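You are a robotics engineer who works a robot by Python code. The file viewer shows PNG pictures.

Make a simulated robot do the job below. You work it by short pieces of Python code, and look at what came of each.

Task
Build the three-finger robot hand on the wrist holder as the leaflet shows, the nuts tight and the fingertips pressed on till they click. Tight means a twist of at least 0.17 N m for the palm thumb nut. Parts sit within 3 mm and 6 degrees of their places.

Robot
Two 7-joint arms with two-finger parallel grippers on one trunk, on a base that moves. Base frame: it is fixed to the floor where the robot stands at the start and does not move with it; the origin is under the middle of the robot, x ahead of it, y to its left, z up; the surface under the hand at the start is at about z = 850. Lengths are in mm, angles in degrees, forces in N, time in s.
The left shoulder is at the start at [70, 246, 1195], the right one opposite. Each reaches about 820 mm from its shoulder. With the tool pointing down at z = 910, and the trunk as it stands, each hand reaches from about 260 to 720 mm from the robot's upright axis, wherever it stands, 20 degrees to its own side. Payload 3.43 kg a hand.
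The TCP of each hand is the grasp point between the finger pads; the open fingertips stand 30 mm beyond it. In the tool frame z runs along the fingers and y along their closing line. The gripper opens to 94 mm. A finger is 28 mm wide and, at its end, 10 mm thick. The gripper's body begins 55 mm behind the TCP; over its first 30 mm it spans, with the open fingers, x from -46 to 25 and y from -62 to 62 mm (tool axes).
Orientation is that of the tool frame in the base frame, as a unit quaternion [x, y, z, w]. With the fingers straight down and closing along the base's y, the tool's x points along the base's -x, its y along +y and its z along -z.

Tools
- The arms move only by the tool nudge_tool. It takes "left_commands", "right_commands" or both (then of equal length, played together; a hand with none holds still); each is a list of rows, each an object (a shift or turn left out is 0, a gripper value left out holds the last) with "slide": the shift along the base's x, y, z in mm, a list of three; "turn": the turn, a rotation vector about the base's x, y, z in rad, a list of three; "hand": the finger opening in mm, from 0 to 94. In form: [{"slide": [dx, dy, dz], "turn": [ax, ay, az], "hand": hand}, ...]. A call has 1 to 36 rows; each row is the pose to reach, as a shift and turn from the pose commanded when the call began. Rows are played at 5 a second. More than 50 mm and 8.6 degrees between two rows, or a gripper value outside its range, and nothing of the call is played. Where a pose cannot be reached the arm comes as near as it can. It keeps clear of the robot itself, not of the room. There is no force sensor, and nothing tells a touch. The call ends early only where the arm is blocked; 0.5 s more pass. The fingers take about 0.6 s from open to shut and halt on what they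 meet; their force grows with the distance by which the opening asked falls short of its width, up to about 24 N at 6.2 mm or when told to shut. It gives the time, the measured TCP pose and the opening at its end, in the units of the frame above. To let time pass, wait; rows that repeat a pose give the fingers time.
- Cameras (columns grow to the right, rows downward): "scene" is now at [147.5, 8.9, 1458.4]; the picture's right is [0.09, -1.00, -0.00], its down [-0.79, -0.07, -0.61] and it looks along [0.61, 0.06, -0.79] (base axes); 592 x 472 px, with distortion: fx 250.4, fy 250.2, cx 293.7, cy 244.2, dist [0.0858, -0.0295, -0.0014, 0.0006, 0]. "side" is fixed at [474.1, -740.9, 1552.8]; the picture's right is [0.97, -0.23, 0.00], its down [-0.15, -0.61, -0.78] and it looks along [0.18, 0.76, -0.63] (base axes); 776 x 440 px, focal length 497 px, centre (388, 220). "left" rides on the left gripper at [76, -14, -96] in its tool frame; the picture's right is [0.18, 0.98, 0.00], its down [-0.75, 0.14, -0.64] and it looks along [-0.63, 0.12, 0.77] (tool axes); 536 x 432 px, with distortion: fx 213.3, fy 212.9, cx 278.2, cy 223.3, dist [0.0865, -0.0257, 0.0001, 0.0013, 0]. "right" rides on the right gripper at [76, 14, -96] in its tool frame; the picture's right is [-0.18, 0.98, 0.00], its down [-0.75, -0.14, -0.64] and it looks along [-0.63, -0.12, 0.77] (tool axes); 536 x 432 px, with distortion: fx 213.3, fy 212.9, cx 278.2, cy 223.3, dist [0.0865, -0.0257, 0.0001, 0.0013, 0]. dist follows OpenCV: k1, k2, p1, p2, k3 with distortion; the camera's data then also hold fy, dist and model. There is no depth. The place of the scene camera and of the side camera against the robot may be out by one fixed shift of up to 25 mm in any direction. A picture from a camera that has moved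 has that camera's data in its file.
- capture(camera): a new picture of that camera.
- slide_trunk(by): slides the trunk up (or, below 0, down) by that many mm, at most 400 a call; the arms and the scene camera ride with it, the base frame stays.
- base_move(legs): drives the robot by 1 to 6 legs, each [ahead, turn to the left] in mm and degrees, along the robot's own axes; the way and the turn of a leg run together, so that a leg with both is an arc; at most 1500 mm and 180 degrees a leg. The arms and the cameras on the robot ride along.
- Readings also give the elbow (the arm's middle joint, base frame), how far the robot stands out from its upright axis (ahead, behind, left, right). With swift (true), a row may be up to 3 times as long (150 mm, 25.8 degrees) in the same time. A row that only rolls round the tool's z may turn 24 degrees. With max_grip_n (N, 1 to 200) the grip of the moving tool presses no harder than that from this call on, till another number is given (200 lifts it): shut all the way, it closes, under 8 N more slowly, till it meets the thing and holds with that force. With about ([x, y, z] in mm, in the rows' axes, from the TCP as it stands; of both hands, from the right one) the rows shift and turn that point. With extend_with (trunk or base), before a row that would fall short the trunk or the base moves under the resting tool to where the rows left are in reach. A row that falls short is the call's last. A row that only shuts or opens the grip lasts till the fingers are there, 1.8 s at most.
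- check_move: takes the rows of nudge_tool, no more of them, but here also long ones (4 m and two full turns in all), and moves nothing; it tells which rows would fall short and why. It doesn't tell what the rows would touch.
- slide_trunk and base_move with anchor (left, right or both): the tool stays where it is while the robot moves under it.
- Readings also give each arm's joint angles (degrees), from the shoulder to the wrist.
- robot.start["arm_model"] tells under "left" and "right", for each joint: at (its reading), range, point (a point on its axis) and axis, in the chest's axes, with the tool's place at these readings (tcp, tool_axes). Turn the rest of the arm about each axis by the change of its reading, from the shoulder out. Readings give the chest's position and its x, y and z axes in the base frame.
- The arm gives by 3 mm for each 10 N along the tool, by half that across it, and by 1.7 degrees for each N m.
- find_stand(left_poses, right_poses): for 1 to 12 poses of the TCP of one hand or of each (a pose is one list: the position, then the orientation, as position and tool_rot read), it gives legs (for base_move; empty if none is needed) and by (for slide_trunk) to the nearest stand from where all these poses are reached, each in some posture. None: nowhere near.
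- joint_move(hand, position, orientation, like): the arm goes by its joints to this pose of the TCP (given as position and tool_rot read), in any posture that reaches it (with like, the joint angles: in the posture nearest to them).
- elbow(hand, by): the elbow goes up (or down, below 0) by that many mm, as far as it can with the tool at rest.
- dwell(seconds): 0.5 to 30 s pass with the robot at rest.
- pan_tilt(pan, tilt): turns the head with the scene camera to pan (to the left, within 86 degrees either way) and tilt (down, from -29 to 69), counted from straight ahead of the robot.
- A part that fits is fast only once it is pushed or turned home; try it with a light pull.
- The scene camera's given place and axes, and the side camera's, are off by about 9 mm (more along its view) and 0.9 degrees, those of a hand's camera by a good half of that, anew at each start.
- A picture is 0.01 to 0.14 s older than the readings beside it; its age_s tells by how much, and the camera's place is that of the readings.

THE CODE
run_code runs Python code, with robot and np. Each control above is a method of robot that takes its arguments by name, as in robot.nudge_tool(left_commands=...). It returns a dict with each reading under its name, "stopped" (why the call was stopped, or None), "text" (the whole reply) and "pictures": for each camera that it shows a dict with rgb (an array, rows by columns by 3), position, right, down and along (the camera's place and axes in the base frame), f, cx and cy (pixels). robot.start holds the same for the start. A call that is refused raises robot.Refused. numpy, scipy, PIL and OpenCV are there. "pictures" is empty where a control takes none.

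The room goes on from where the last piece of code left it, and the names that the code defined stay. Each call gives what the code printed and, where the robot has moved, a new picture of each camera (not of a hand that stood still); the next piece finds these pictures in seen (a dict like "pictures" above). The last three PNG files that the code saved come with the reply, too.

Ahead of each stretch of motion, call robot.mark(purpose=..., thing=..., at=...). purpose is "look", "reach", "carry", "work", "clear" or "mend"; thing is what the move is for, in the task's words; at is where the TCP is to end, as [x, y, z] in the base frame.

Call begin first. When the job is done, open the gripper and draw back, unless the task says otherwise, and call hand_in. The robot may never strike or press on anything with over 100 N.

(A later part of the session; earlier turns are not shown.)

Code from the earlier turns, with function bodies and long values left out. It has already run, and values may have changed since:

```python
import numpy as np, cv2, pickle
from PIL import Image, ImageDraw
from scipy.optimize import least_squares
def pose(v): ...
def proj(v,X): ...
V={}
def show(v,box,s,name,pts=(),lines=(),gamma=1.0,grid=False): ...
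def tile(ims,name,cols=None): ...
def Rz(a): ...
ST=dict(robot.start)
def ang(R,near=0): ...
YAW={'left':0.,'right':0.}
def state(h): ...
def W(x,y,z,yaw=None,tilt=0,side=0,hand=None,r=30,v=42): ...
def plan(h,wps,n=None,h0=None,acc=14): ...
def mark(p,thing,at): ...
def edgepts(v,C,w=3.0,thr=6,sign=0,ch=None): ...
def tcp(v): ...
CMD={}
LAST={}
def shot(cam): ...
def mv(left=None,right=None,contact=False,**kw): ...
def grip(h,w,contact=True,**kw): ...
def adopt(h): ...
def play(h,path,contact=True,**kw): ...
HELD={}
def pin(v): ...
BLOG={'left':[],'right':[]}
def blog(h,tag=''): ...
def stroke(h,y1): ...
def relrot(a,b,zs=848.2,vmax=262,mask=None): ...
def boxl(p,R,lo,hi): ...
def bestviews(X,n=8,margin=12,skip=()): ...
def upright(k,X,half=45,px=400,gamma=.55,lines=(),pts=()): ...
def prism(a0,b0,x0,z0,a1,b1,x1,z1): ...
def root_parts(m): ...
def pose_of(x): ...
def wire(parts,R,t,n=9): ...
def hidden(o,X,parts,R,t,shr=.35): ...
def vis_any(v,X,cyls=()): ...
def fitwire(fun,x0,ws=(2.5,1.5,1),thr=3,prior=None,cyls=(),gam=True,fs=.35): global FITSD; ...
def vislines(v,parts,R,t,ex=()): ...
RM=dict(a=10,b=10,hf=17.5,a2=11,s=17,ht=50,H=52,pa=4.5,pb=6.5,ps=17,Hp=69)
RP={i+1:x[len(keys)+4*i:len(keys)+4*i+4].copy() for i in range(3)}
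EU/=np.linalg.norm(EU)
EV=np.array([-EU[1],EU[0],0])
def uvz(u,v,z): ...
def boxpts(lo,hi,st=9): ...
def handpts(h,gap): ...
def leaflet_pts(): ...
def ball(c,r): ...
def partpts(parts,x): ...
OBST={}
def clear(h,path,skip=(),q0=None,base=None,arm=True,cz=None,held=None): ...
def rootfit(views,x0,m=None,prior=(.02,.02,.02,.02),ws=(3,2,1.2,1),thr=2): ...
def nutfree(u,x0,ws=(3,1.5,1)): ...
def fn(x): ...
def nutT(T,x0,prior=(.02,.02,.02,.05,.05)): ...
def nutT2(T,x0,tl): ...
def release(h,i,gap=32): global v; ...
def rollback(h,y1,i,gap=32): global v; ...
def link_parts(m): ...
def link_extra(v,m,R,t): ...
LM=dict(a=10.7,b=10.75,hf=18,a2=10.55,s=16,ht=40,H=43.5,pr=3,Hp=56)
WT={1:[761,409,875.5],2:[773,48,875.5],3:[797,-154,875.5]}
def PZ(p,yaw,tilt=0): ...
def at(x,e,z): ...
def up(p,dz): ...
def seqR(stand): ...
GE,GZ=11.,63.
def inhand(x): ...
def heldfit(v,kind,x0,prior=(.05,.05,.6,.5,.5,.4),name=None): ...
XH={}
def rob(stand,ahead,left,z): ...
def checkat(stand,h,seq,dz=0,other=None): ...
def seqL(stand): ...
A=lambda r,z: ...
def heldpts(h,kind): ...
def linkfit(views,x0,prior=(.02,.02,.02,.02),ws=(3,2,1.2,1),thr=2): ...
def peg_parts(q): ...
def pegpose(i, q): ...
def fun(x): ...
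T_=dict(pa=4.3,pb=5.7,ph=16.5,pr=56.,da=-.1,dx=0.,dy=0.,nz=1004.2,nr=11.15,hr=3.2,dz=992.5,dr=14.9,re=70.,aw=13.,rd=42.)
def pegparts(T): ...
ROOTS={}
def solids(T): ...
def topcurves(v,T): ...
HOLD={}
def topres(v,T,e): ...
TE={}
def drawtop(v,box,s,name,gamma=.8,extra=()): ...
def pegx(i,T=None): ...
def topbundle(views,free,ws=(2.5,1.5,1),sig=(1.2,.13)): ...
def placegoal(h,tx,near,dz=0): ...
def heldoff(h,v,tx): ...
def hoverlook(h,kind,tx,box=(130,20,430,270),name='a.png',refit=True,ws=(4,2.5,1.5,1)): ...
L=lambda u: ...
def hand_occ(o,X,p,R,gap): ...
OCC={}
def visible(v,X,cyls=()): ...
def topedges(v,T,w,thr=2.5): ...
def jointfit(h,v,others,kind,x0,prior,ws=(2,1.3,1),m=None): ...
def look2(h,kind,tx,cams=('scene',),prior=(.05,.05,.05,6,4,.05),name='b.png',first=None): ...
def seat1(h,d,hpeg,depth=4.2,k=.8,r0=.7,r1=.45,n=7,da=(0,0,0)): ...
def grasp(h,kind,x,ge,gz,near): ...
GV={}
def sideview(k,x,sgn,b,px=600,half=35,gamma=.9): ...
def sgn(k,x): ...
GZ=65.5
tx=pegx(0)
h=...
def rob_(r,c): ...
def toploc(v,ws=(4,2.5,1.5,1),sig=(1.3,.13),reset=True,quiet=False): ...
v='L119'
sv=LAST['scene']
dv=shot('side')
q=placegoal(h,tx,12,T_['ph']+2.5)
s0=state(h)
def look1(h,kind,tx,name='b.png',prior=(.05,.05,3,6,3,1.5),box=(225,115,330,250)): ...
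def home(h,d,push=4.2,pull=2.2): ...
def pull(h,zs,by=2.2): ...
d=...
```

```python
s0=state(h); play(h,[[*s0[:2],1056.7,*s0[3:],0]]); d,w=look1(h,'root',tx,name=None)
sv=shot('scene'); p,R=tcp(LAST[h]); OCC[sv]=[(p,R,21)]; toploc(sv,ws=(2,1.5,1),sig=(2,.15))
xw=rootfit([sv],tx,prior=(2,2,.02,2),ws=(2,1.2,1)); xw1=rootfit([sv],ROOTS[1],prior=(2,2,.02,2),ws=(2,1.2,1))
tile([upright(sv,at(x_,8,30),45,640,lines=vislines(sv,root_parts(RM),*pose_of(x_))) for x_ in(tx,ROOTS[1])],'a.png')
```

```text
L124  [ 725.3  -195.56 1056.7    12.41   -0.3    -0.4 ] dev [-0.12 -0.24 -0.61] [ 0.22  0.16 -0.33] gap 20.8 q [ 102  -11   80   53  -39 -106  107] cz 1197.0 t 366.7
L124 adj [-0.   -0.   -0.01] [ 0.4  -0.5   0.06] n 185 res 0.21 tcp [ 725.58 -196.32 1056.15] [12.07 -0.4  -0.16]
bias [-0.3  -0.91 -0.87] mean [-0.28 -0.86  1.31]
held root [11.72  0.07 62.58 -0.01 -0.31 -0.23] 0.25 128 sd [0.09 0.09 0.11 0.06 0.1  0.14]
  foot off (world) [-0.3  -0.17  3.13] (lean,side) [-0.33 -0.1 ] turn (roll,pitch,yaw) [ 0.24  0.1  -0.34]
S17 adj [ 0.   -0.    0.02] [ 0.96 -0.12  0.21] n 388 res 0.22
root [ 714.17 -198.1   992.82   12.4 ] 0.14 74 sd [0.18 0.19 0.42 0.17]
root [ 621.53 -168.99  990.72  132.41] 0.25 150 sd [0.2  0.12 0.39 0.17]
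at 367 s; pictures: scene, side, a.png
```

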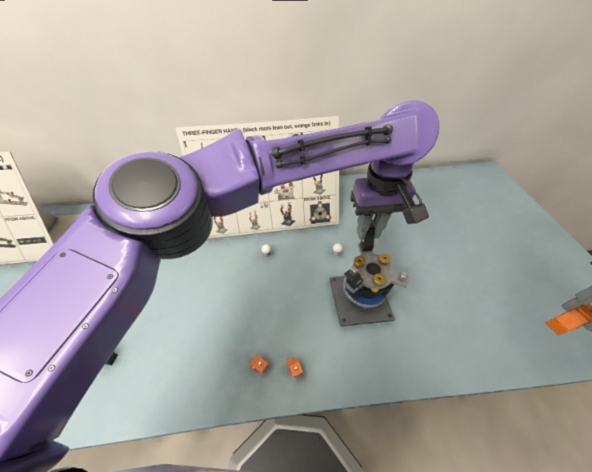

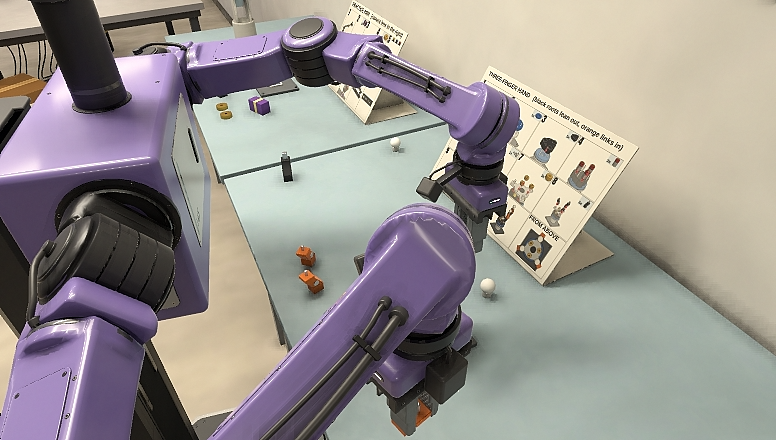

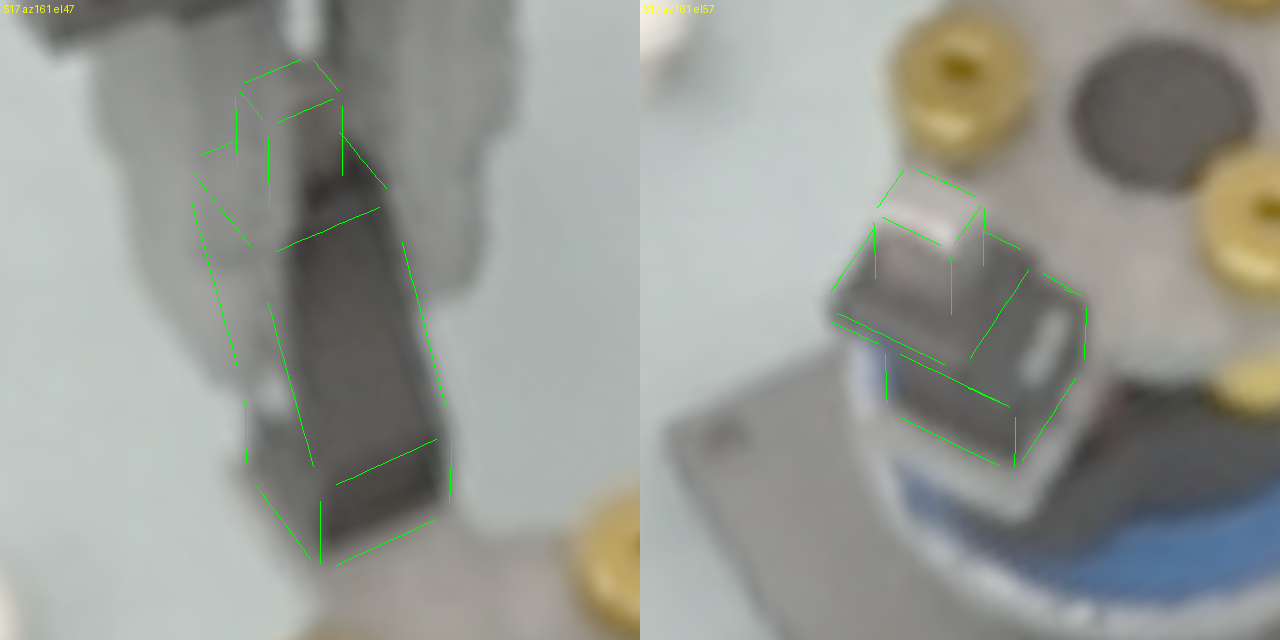

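```python
def leafview(k,a0,a1,v0,v1,s=4):
    # a: mm up the leaflet, v: along the table
    A,Vv=np.meshgrid(np.arange(a1,a0,-1/s),np.arange(v0,v1,-1/s),indexing='ij'); d=np.array([140,264])/np.hypot(140,264)
    P=(850+A*d[0])[...,None]*EU+Vv[...,None]*EV+(848+A*d[1])[...,None]*np.array([0,0,1.])
    R,t=pose(V[k]); Xc=(P.reshape(-1,3)-t)@R; u=proj(k,P.reshape(-1,3)); u[(Xc[:,2]<10)|(np.hypot(Xc[:,0],Xc[:,1])>1.9*Xc[:,2])]=-99; u=u.reshape(*A.shape,2).astype(np.float32)
    im=Image.fromarray(cv2.remap(V[k]['rgb'],u[...,0],u[...,1],cv2.INTER_CUBIC)); ImageDraw.Draw(im).text((3,3),k,fill=(255,0,0)); return im
ims=[]
for nm,(a,vv) in dict(s8=(135,-300),s9=(50,20),s10=(50,-85),s11=(50,-195)).items():
    X=uvz(850+a*.469,vv,848+a*.883); B=bestviews(X,5,margin=25); print(nm,[(round(b[0],2),)+b[1:] for b in B])
    ims+=[leafview(b[1],a-50,a+55,vv+62,vv-62,3.6) for b in B[:4]]
tile(ims,'a.png',4); leafview(shot('side'),0,300,75,-360,3.5).save('b.png')
```

```text
s8 [(np.float64(0.84), 'L30', -171, 23), (np.float64(0.81), 'L29', -171, 24), (np.float64(0.7), 'D1r', -132, 39), (np.float64(0.54), 'D9', -127, 36), (np.float64(0.54), 'D8', -127, 36)]
s9 [(np.float64(0.76), 'L116', -156, 65), (np.float64(0.63), 'R56', -114, 30), (np.float64(0.63), 'R55', -114, 30), (np.float64(0.63), 'R54', -114, 30), (np.float64(0.63), 'R51', -113, 31)]
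s10 [(np.float64(1.17), 'L35', -134, 34), (np.float64(0.87), 'L116', 158, 61), (np.float64(0.85), 'L28', -142, 44), (np.float64(0.74), 'R53', -123, 36), (np.float64(0.73), 'R52', -123, 36)]
s11 [(np.float64(1.16), 'R48', -89, 32), (np.float64(1.05), 'L116', 135, 50), (np.float64(0.82), 'L93', -145, 33), (np.float64(0.82), 'L92', -145, 33), (np.float64(0.74), 'R16', -153, 33)]
at 367 s; pictures: a.png, b.png
```

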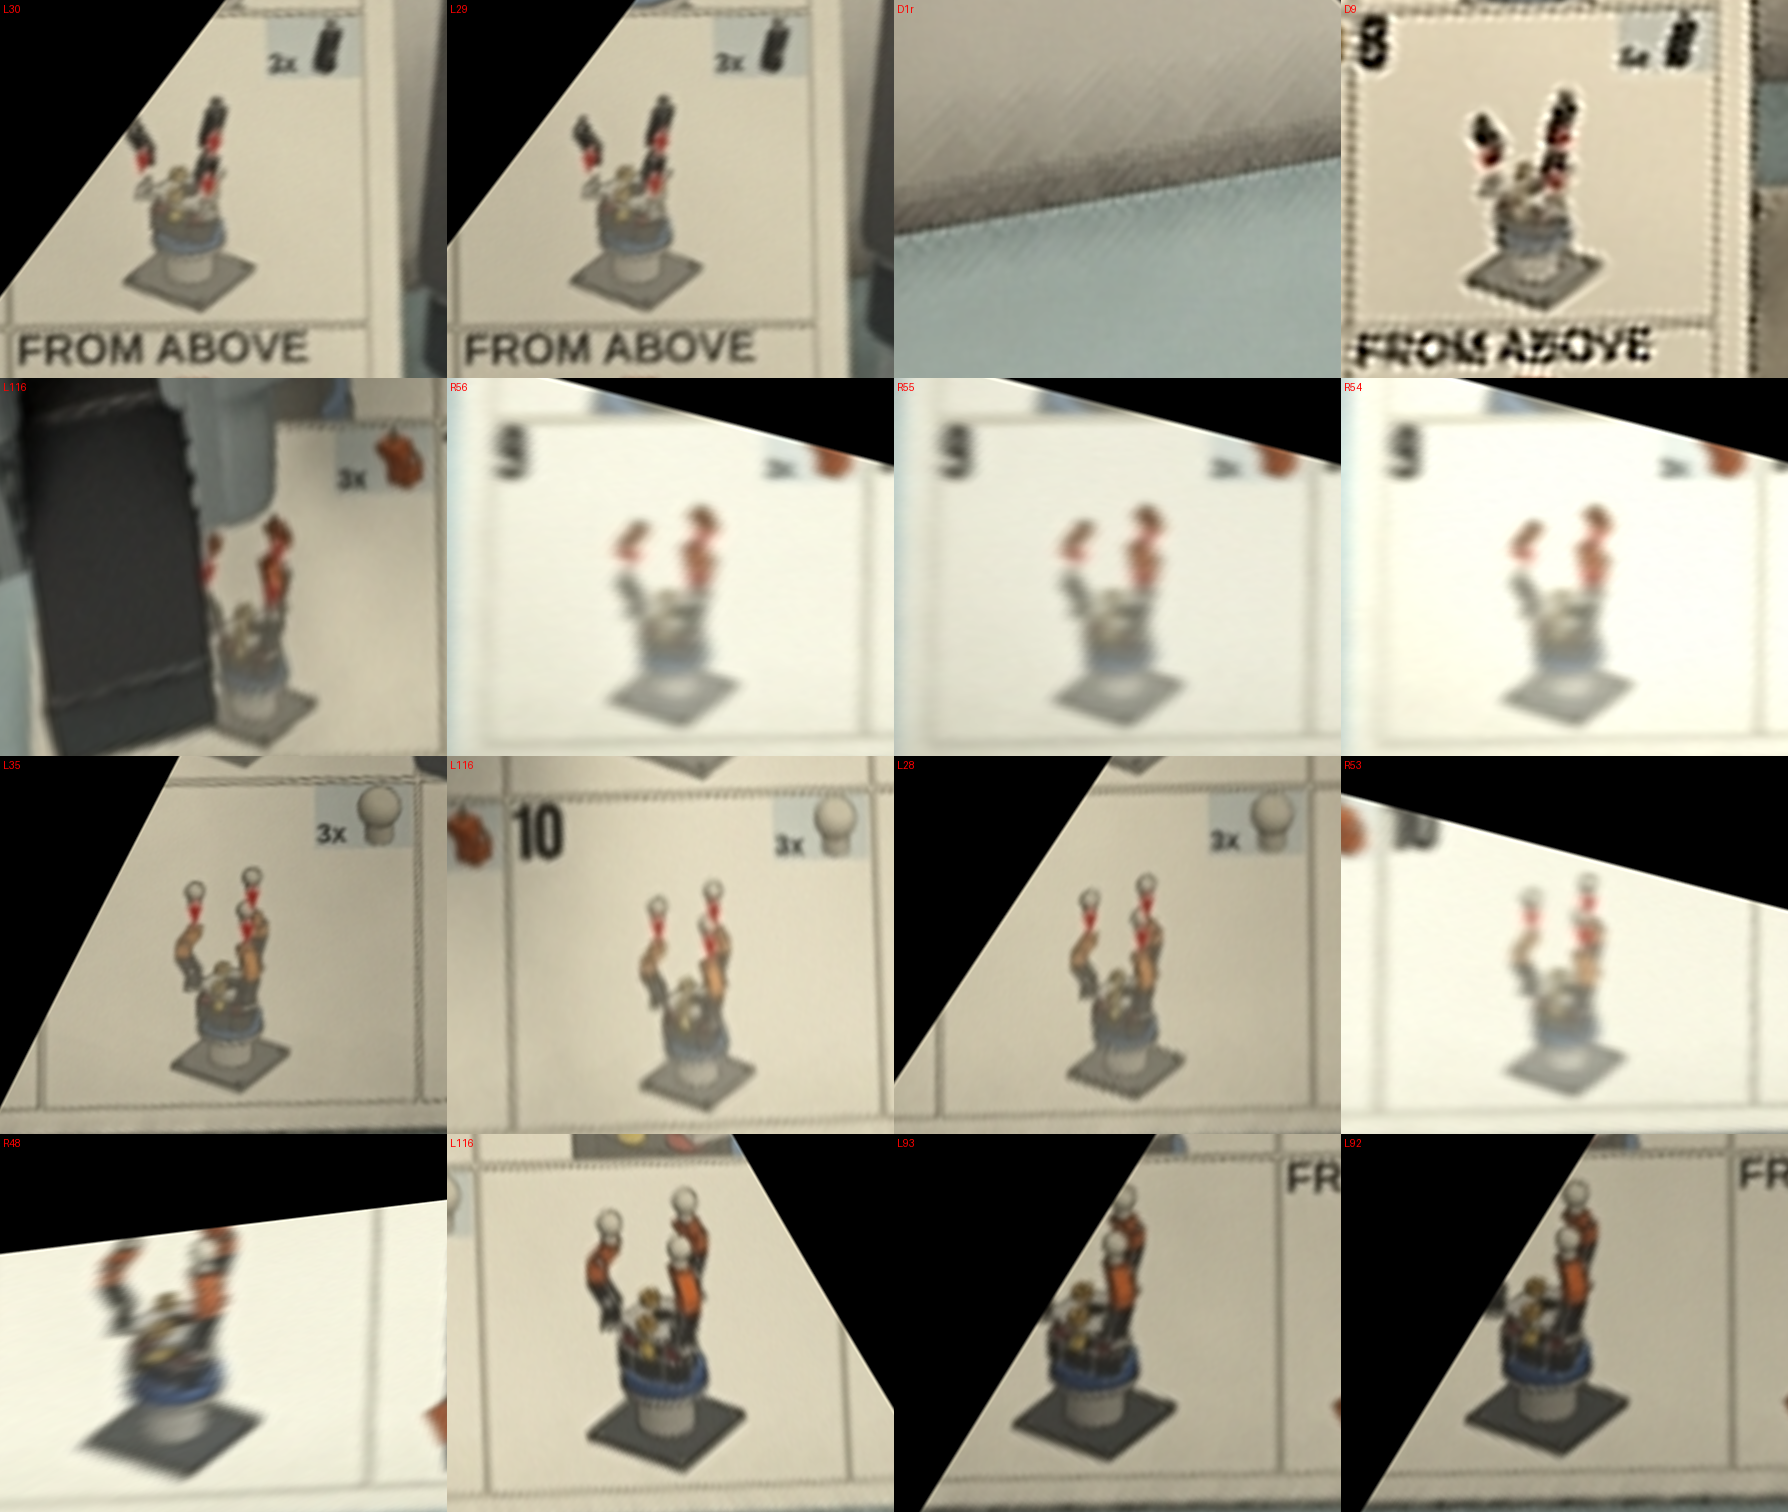

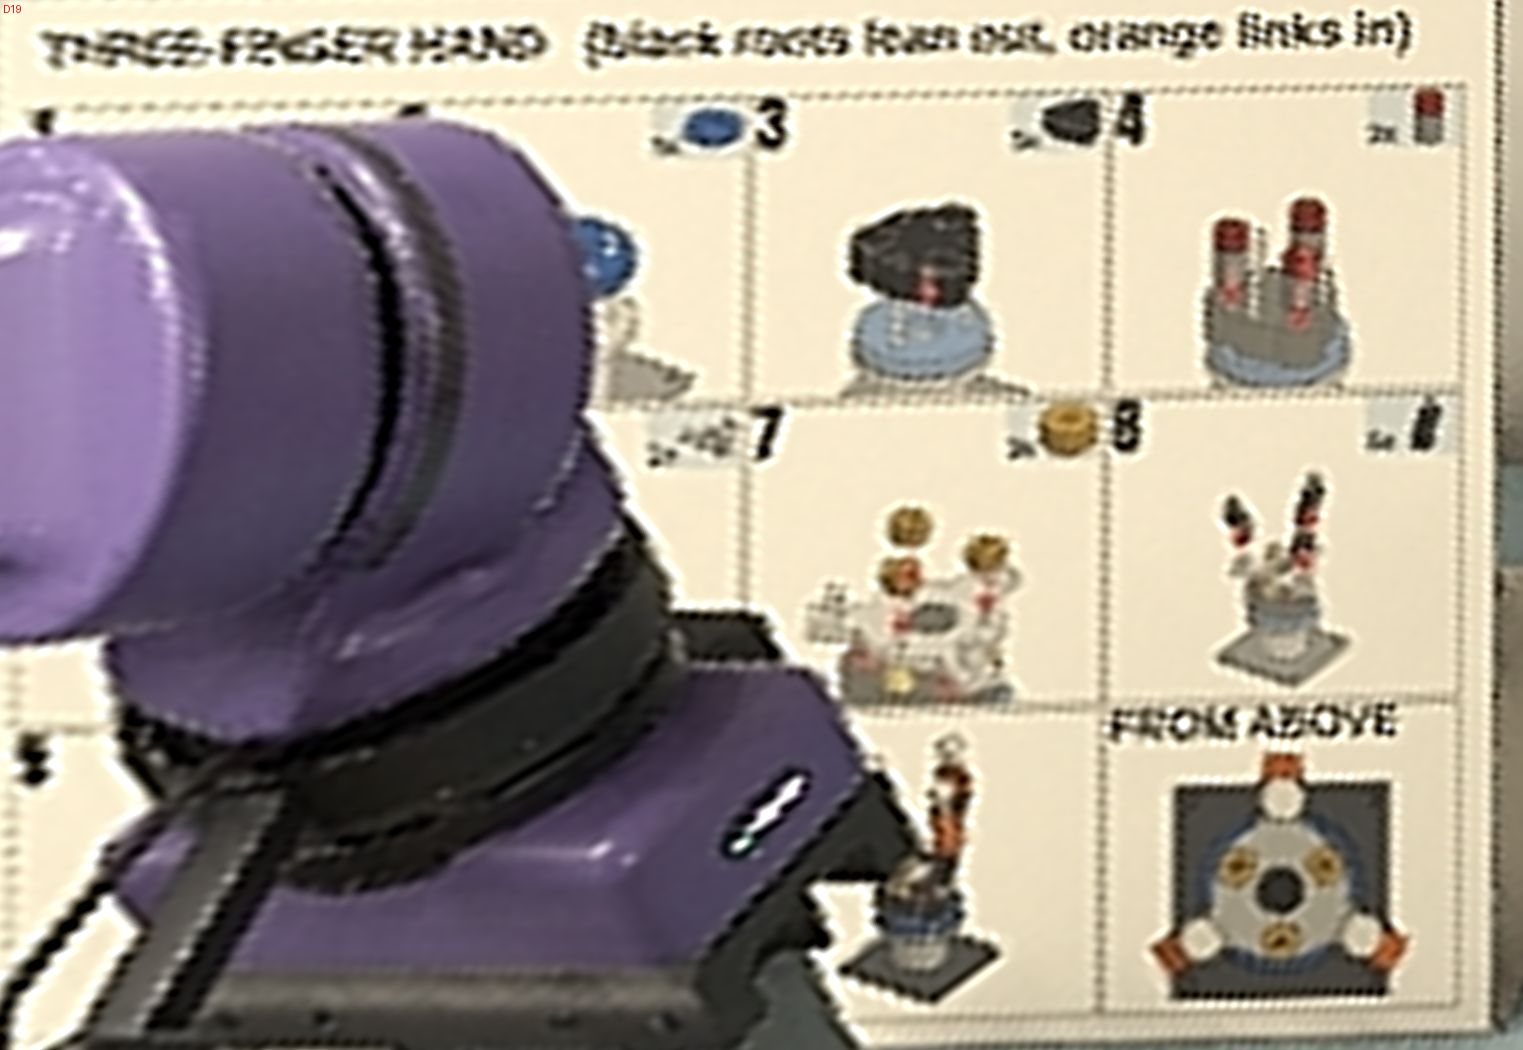

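```python
s0=state(h); a=list(s0[3:]); c=s0[:2]; zs=1054.4
play(h,[[*c,z,*a,0] for z in(1060,1065,1068,1066,1062,1058,1054,1050,1047,1045.5)]); d,w=look1(h,'root',tx,name=None)
play(h,[[*c,z,*a,0] for z in(1050,1054.5,1057.4)]); d,w=look1(h,'root',tx,name=None)
```

```text
L125  [ 725.3  -195.56 1045.5    12.41   -0.3    -0.4 ] dev [0.43 0.78 8.16] [-0.03 -0.03 -0.27] gap 20.8 q [ 101  -11   80   53  -40 -106  107] cz 1199.8 t 368.9
L125 adj [-0.01 -0.01  0.01] [-0.33 -1.24  0.5 ] n 189 res 0.27 tcp [ 725.42 -196.03 1054.16] [12.14 -0.27 -0.44]
bias [-0.47 -0.62  8.35] mean [-0.31 -0.82  2.48]
held root [11.71  0.03 62.57 -0.02 -0.26 -0.28] 0.2 130 sd [0.09 0.09 0.12 0.07 0.1  0.14]
  foot off (world) [-0.26 -0.17  1.12] (lean,side) [-0.29 -0.11] turn (roll,pitch,yaw) [-0.04 -0.03 -0.27]
L126  [ 725.3  -195.56 1057.4    12.41   -0.3    -0.4 ] dev [ 0.72 -0.48  0.24] [ 0.08  0.   -0.33] gap 20.8 q [ 102  -11   80   54  -39 -106  107] cz 1198.5 t 369.8
L126 adj [-0.    0.01  0.02] [-0.52 -0.13  0.11] n 189 res 0.27 tcp [ 725.47 -196.16 1057.73] [12.1  -0.3  -0.32]
bias [-0.41 -0.76  0.01] mean [-0.33 -0.81  2.13]
held root [11.72  0.04 62.6  -0.01 -0.29 -0.27] 0.16 124 sd [0.09 0.08 0.11 0.06 0.1  0.14]
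  foot off (world) [-0.26 -0.16  4.69] (lean,side) [-0.29 -0.1 ] turn (roll,pitch,yaw) [ 0.08 -0.   -0.31]
at 370 s; pictures: scene, side
```

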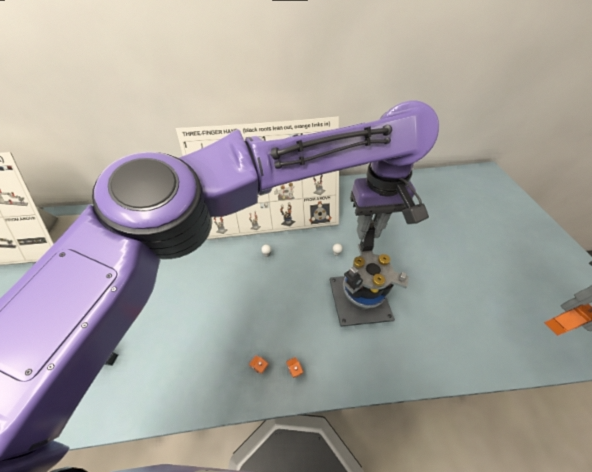

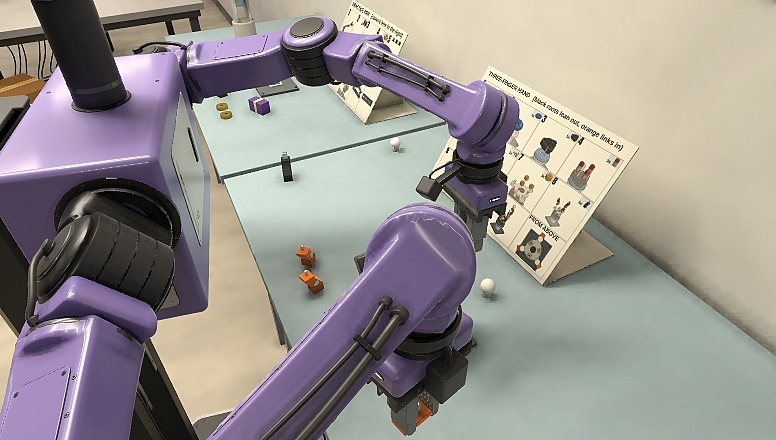

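```python
s0=state(h); mark('clear','black finger root',[s0[0],s0[1],1110])
play(h,[[*c,1054.6,*a,0],[*c,1052.8,*a,0],[*c,1052.8,*a,40]]); v=LAST[h]; ROOTS[0]=pegx(0); OBST['R0']=partpts(root_parts(RM),ROOTS[0]); HELD[v]=[]; toploc(v)
xw=rootfit([v],tx,prior=(2,2,.02,2),ws=(2,1.2,1)); print(xw-tx)
RP[1][2]=848.7; g=at(RP[1],GE,GZ); yw=RP[1][3]; s0=state(h)
L_=[W(s0[0],s0[1]+2,1112,13,r=22,v=30),W(690,110,1085,42,r=140,hand=42),W(g[0]+25,g[1]-5,1010,84,r=45),W(g[0],g[1],g[2]+42,yw,v=20)]
path=plan(h,L_); print(len(path),g); clear(h,np.vstack([path[1:],[[*g,yw,0,0,42]]]))
r=mv(left=L_+[W(*g,yw)],check=True)
if 'every row' in r['text']:
    mark('reach','black finger root',g); mv(left=L_); v=LAST[h]
    xr=rootfit([v],RP[1],prior=(.02,.02,1.2,.02))
    tile([upright(v,at(xr,8,35),48,600,lines=vislines(v,root_parts(RM),*pose_of(xr)))],'a.png')
```

```text
L127  [ 725.3  -195.56 1052.8    12.41   -0.3    -0.4 ] dev [0.08 0.09 0.98] [ 0.12  0.02 -0.32] gap 39.9 q [ 102  -11   80   54  -40 -105  107] cz 1198.6 t 370.7
L127 adj [-0.04 -0.04  0.05] [ 0.24 -0.99 -0.2 ] n 296 res 0.23 tcp [ 725.66 -196.47 1053.6 ] [12.13 -0.27 -0.32]
root [ 713.68 -198.82  991.23   12.55] 0.14 149 sd [0.11 0.06 0.17 0.17]
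[-0.47 -0.19  0.73  0.14]
21 [463.77 346.14 914.2 ]
{'table': (36.0, 20), 'stack': (47.6, 0), 'root1': (10.2, 20), 'R0': (12.7, 0)}
q end [ 118.  125.   50.  136.  -77. -110.  139.    0.] max ik err 0.0
22 rows; every row is in reach
L128  [464.63 345.3  956.16  87.57   0.25  -0.1 ] dev [ 0.96 -0.94 -0.04] [ 0.28 -0.13 -0.28] gap 40.8 q [ 118  125   58  140  -66 -119  144] cz 1198.2 t 375.5
root [463.11 335.6  848.9   88.36] 0.24 168 sd [0.06 0.15 0.28 0.22]
at 375 s; pictures: scene, left, side, a.png
```

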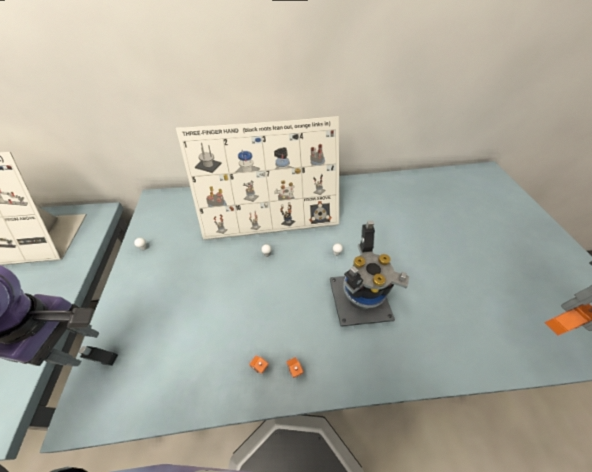

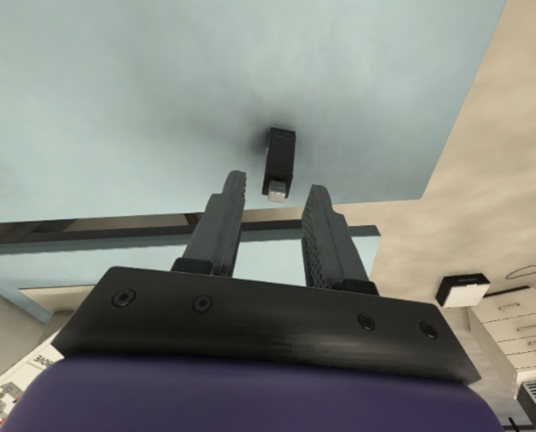

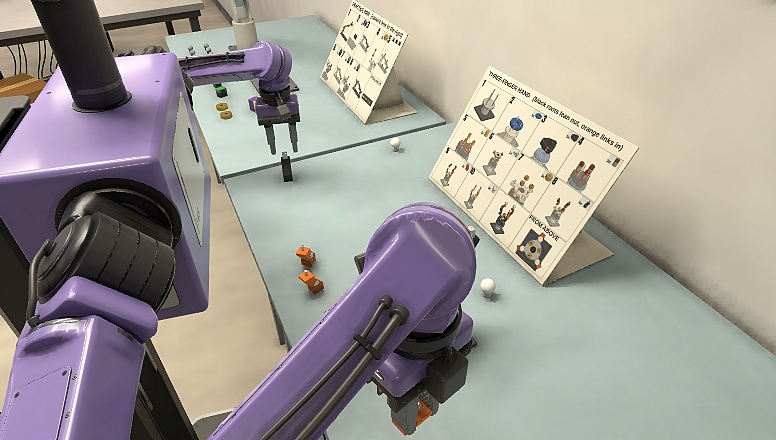

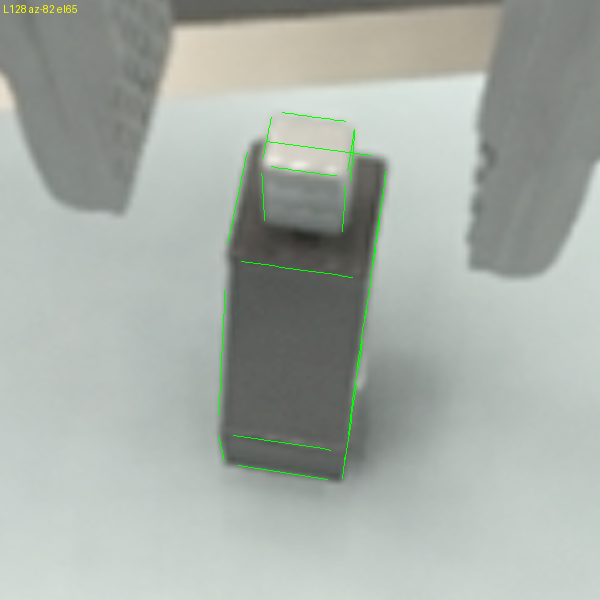

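```python
xr[2]=848.7; grasp(h,'root',xr,GE,GZ,88)
if 20.4<ST['left_finger_gap']<21.7:
    OBST.pop('root1'); tx=pegx(2); q=placegoal(h,tx,-107,T_['ph']+13); s0=state(h); print(q)
    L_=[W(s0[0]+8,s0[1],1000,82,r=45,v=34),W(620,130,1130,5,r=140,v=46),W(q[0]+3,q[1]+55,1150,-92,r=45,v=46),W(q[0],q[1],q[2]+22,*q[3:],r=14,v=24),W(*q,v=7)]
    path=plan(h,L_); print(len(path)); clear(h,path[:-2],held=heldpts(h,'root'))
    r=mv(left=L_,check=True)
    if 'every row' in r['text']:
        mark('carry','black finger root',q[:3]-[0,0,T_['ph']+13]); mv(left=L_); BLOG[h].clear(); d,w=look1(h,'root',tx)
        tile([show(k,(245,130,310,250),6,None,gamma=.6) for k in(GV[h][0],LAST[h])]+[drawtop(LAST[h],(60,0,500,200),3,None)],'a.png')
```

```text
L129  [463.29 347.15 913.45  88.52  -0.17  -0.11] dev [-0.19  0.77 -1.03] [-0.25 -0.15  0.22] gap 40.8 q [ 120  128   49  137  -76 -113  139] cz 1196.6 t 376.9
root [463.77 336.   848.71  88.05] 0.23 162 sd [0.05 0.11 0.16 0.17]
foot in tool [10.95 -0.65 64.77] yaw diff -0.47041995599528263
L130  [463.29 347.15 913.45  88.52  -0.17  -0.11] dev [-0.06  0.15 -0.39] [-0.08 -0.05  0.07] gap 21.1 q [ 120  128   49  137  -76 -113  139] cz 1196.6 t 377.4
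held root [10.87  0.4  64.77 -0.01 -0.45 -0.16] 0.27 158 sd [0.08 0.07 0.06 0.06 0.09 0.08]
[ 639.23 -274.61 1084.64 -107.6    -0.16   -0.45]
31
{'table': (9.0, 0), 'stack': (27.1, 28), 'R1': (24.7, 22)}
q end [ 104.  -21.   90.   54.  -38. -115.    4.    1.] max ik err 1.1
31 rows; every row is in reach
L131  [ 638.77 -274.88 1086.01 -107.53   -0.16   -0.35] dev [-0.53 -0.31  1.58] [-0.04 -0.11  0.08] gap 21.1 q [  96  -21   99   55  -47 -123   10] cz 1195.1 t 384.0
L131 adj [-0.1  -0.04  0.07] [1.04 0.43 0.35] n 237 res 0.23 tcp [ 639.98 -274.64 1086.49] [-107.46   -0.08   -0.28]
bias [ 0.89 -0.47  0.75] mean [ 0.89 -0.47  0.75]
held root [11.11  0.05 64.02 -0.03 -0.23 -0.23] 0.24 156 sd [0.14 0.07 0.31 0.07 0.09 0.19]
  foot off (world) [ 0.88 -0.17 31.24] (lean,side) [-0.11  0.89] turn (roll,pitch,yaw) [ 0.17 -0.08  0.14]
at 384 s; pictures: scene, left, side, b.png
```

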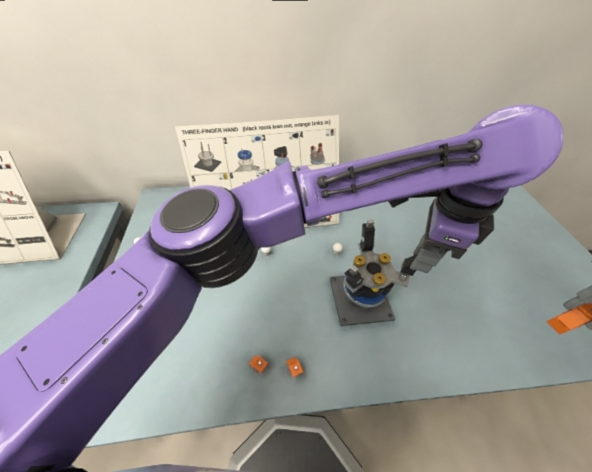

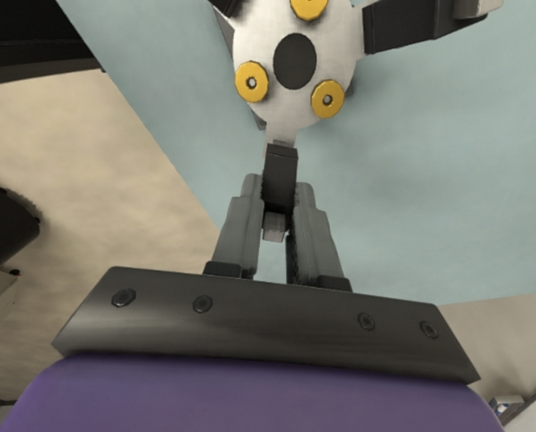

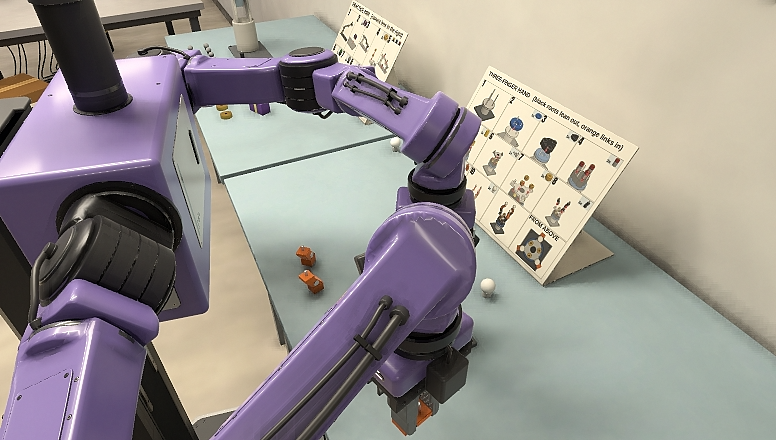

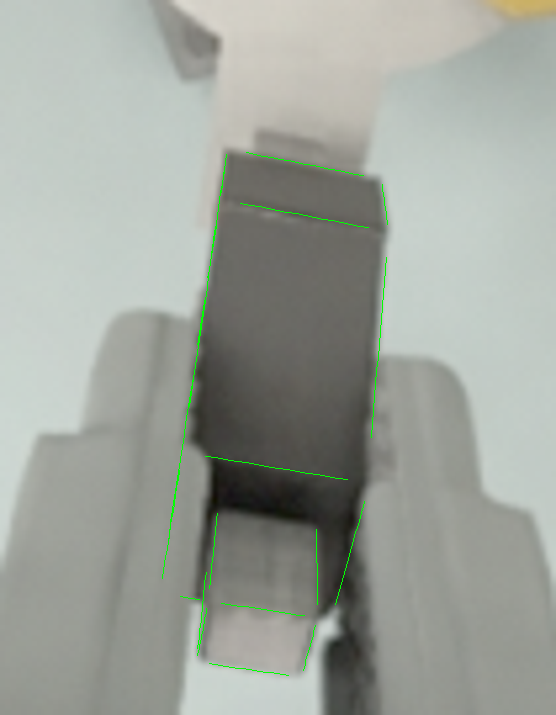

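```python
XH[h]=np.array([11.05,.15,64.4,0,-.3,-.2]); txa=tx+np.r_[Rz(tx[3])@[-.15,-.05,0],0]
def near(h,kind,tx,hp,k=.75,above=2.5):
    adopt(h); s0=state(h); q=placegoal(h,tx,s0[3],hp+above); q[:2]=s0[:2]+k*(q[:2]-s0[:2])
    mv(**{h:[W(*q,v=4.5)]},contact=True); return look1(h,kind,tx)
d,w=near(h,'root',txa,T_['ph'])
if np.hypot(*d[:2])<1.3:
    seat1(h,d,T_['ph'],k=.7); d,w=look1(h,'root',tx)
```

```text
adopted [ 639.98 -274.64 1086.49 -107.46   -0.08   -0.28]
L132  [ 639.42 -274.68 1073.76 -107.59   -0.2    -0.3 ] dev [ 0.08 -0.39 -0.04] [-0.04 -0.03 -0.32] gap 21.1 q [  94  -21   98   56  -48 -121    9] cz 1195.1 t 385.1
L132 adj [-0.06 -0.01  0.01] [ 0.51  1.03 -0.77] n 223 res 0.2 tcp [ 640.04 -274.15 1073.04] [-107.9    -0.11   -0.24]
bias [1.51 0.06 0.03] mean [ 1.2  -0.2   0.39]
held root [11.01  0.06 64.34 -0.02 -0.2  -0.2 ] 0.24 158 sd [0.11 0.06 0.14 0.07 0.09 0.15]
  foot off (world) [ 0.9   0.41 18.16] (lean,side) [-0.66  0.74] turn (roll,pitch,yaw) [ 0.06 -0.09 -0.31]
L133  [ 638.79 -274.97 1067.8  -107.59   -0.2    -0.3 ] dev [ 0.5   0.06 -0.54] [ 0.07  0.1  -0.36] gap 21.1 q [  94  -21   97   56  -49 -120    9] cz 1195.1 t 387.5
L133 adj [-0.08 -0.02  0.  ] [ 0.08  0.37 -0.41] n 213 res 0.21 tcp [ 639.42 -274.68 1066.96] [-107.95   -0.16   -0.37]
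bias [ 1.51 -0.18 -0.09] mean [ 1.3  -0.2   0.23]
held root [11.09  0.03 64.34 -0.03 -0.16 -0.12] 0.25 157 sd [0.11 0.07 0.15 0.08 0.09 0.16]
  foot off (world) [ 0.16  0.14 12.09] (lean,side) [-0.18  0.11] turn (roll,pitch,yaw) [-0.07 -0.04 -0.36]
at 387 s; pictures: scene, left, side, b.png
```

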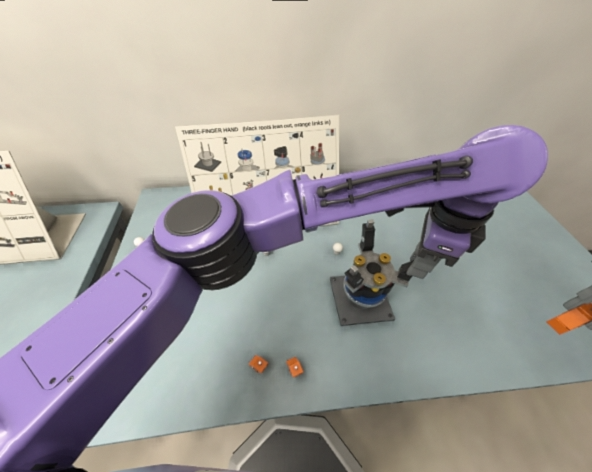

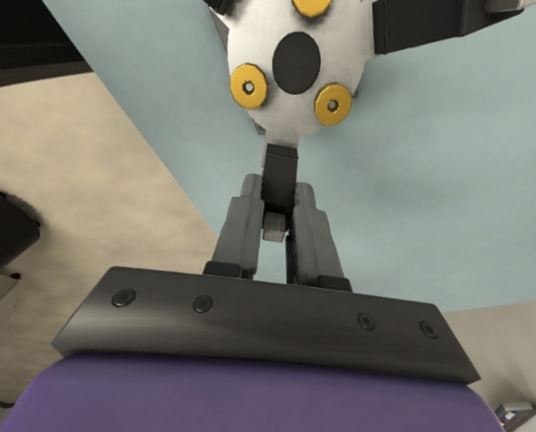

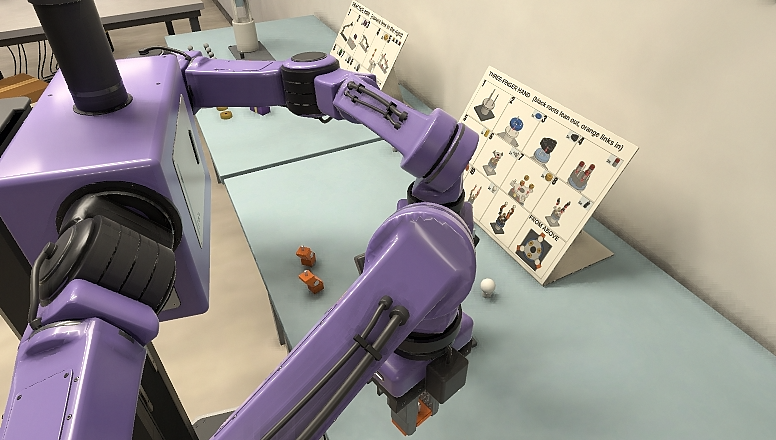

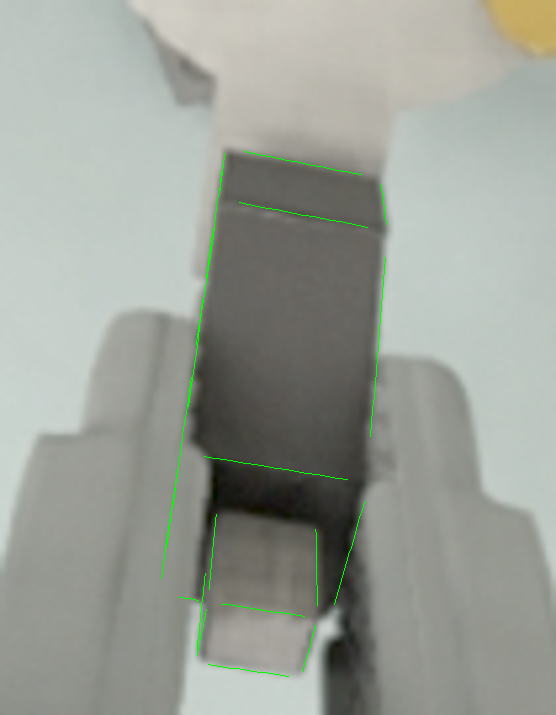

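```python
mark('work','black finger root',state(h)[:3]-[0,0,d[2]]); zs=home(h,d,push=2.6); d,w=look1(h,'root',tx,name=None)
if d[2]<1.6:
    mark('clear','black finger root',state(h)[:3]+[0,0,60]); grip(h,40); v=LAST[h]; ROOTS[2]=pegx(2); OBST['R2']=partpts(root_parts(RM),ROOTS[2]); HELD[v]=[]; toploc(v)
    print(rootfit([v],tx,prior=(2,2,.02,2),ws=(2,1.2,1))-tx)
src='''
def ballsil(v,c,r,a0=0,a1=360,n=40):
    o=pose(V[v])[1]; a=np.array(c)-o; D=np.linalg.norm(a); a/=D; up=np.array([0,0,-1. if v.endswith('t') else 1.]); e1=np.cross(a,up); e1/=np.linalg.norm(e1); e2=np.cross(e1,a)
    th=np.radians(np.linspace(a0,a1,n)); rr=r*np.sqrt(1-(r/D)**2); return np.array(c)-a*r*r/D+rr*(np.cos(th)[:,None]*e1+np.sin(th)[:,None]*e2)
def tipcurves(v,c,m,ax=(0,0,-1.)):
    """ball outline, the neck's sides and its lower rim; ax points from the ball's centre to the mouth"""
    ax=np.array(ax,float); ax/=np.linalg.norm(ax); o=pose(V[v])[1]; c=np.array(c,float); n=(o-c)-((o-c)@ax)*ax; n/=np.linalg.norm(n); s=np.cross(ax,n); b=c+ax*m['L']
    th=np.radians(np.linspace(-70,70,15)); L=[ballsil(v,c,m['R'],-45,225,44),b+m['r']*(np.cos(th)[:,None]*n+np.sin(th)[:,None]*s)]
    for k in(1,-1): L.append(np.linspace(c+ax*(m['L']-11),c+ax*(m['L']-1.5),6)+k*m['r']*s)
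    return L
def ballhid(v,X,c,r):
    o=pose(V[v])[1]; d=X-o; t=np.clip(((c-o)@d.T)/(d*d).sum(1),0,1); return np.linalg.norm(o+d*t[:,None]-c,axis=1)<r
def fittips(fun,x0,ws=(3,1.5,1),thr=2,prior=None):
    """fun(x) -> list of (view, centre, model, axis)"""
    x0=np.array(x0,float); x=x0.copy()
    for w in ws:
        E=[]
        for v,c,m,ax in fun(x):
            Cs=tipcurves(v,c,m,ax); X=np.vstack(Cs); ok=vis_any(v,X); ok[44:]&=~ballhid(v,X[44:],np.array(c),m['R']+.9); e=[edgepts(v,C,w,thr) for C in Cs]
            E.append((np.vstack([q[0] for q in e]),np.vstack([q[1] for q in e]),ok&np.concatenate([q[2] for q in e])))
        def f(y):
            r=[rob_(((proj(v,np.vstack(tipcurves(v,c,m,ax)))-e[0])*e[1]).sum(1)[e[2]],.4) for (v,c,m,ax),e in zip(fun(y),E)]
            return np.concatenate(r+([(y-x0)*prior] if prior is not None else []))
        s=least_squares(f,x); x=s.x
    global FITSD,TIPN
    FITSD=np.sqrt(np.diag(np.linalg.pinv(s.jac.T@s.jac)))*.3; TIPN=[(int(e[2][:44].sum()),int(e[2][44:].sum())) for e in E]
    return x,round(float(np.median(np.abs(s.fun))),2),len(s.fun)
'''
open('lib17.py','w').write(src); exec(src)
TM=dict(R=14.,r=8.9,L=27.); TVW={1:['L3','L44','L2','L113'],2:['L76','L36','L9b','L119'],3:['L65','L36','L63','R45','R54']}; allv=[(i,v) for i in TVW for v in TVW[i]]
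def fun(x):
    m=dict(R=x[0],r=x[1],L=x[2]); return [(v,np.r_[x[3+2*(i-1):5+2*(i-1)],848.7+x[2]]+x[9+3*j:12+3*j],m,(0,0,-1)) for j,(i,v) in enumerate(allv)]
x,res,n=fittips(fun,np.r_[14,8.9,27,WT[1][:2],WT[2][:2],WT[3][:2],np.zeros(3*len(allv))],ws=(4,2.5,1.5,1),prior=np.r_[[.02]*9,[.5]*(3*len(allv))]); print(x[:9],FITSD[:9],res,n)
tile([upright(v,c-[0,0,8],28,330,gamma=1.2,lines=tipcurves(v,c,m,ax)) for v,c,m,ax in fun(x)],'a.png',5)
```

```text
L134  [ 638.79 -274.97 1053.11 -107.59   -0.2    -0.3 ] dev [-0.09  0.43  2.22] [ 0.14 -0.12 -0.41] gap 21.1 q [  92  -21   98   57  -51 -120    9] cz 1193.8 t 389.0
L134 adj [-0.09 -0.02  0.06] [0.29 0.06 0.03] n 201 res 0.21 tcp [ 639.1  -274.64 1055.48] [-107.93   -0.3    -0.19]
bias [ 1.2  -0.14  3.11] mean [ 1.28 -0.18  0.95]
held root [11.05  0.06 64.37 -0.02 -0.19 -0.25] 0.25 157 sd [0.1  0.06 0.12 0.07 0.09 0.15]
  foot off (world) [0.08 0.26 0.63] (lean,side) [-0.27  0.  ] turn (roll,pitch,yaw) [ 0.11  0.1  -0.34]
L135  [ 638.79 -274.97 1053.11 -107.59   -0.2    -0.3 ] dev [ 0.31 -0.91 -1.68] [ 0.18 -0.11 -0.4 ] gap 40.0 q [  92  -21   97   57  -52 -120    9] cz 1194.0 t 389.5
L135 adj [-0.04  0.03  0.07] [ 0.54  0.64 -0.19] n 321 res 0.23 tcp [ 639.68 -275.32 1051.29] [-107.91   -0.36   -0.27]
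root [ 642.48 -263.85  990.94  252.32] 0.13 164 sd [0.04 0.13 0.18 0.12]
[ 0.02  0.2   0.44 -0.09]
[  13.77    8.82   24.63  760.31  408.47  773.4    48.74  797.65 -151.96] [0.02 0.04 0.09 0.36 0.31 0.33 0.35 0.32 0.29] 0.21 671
at 390 s; pictures: scene, left, side, a.png
```

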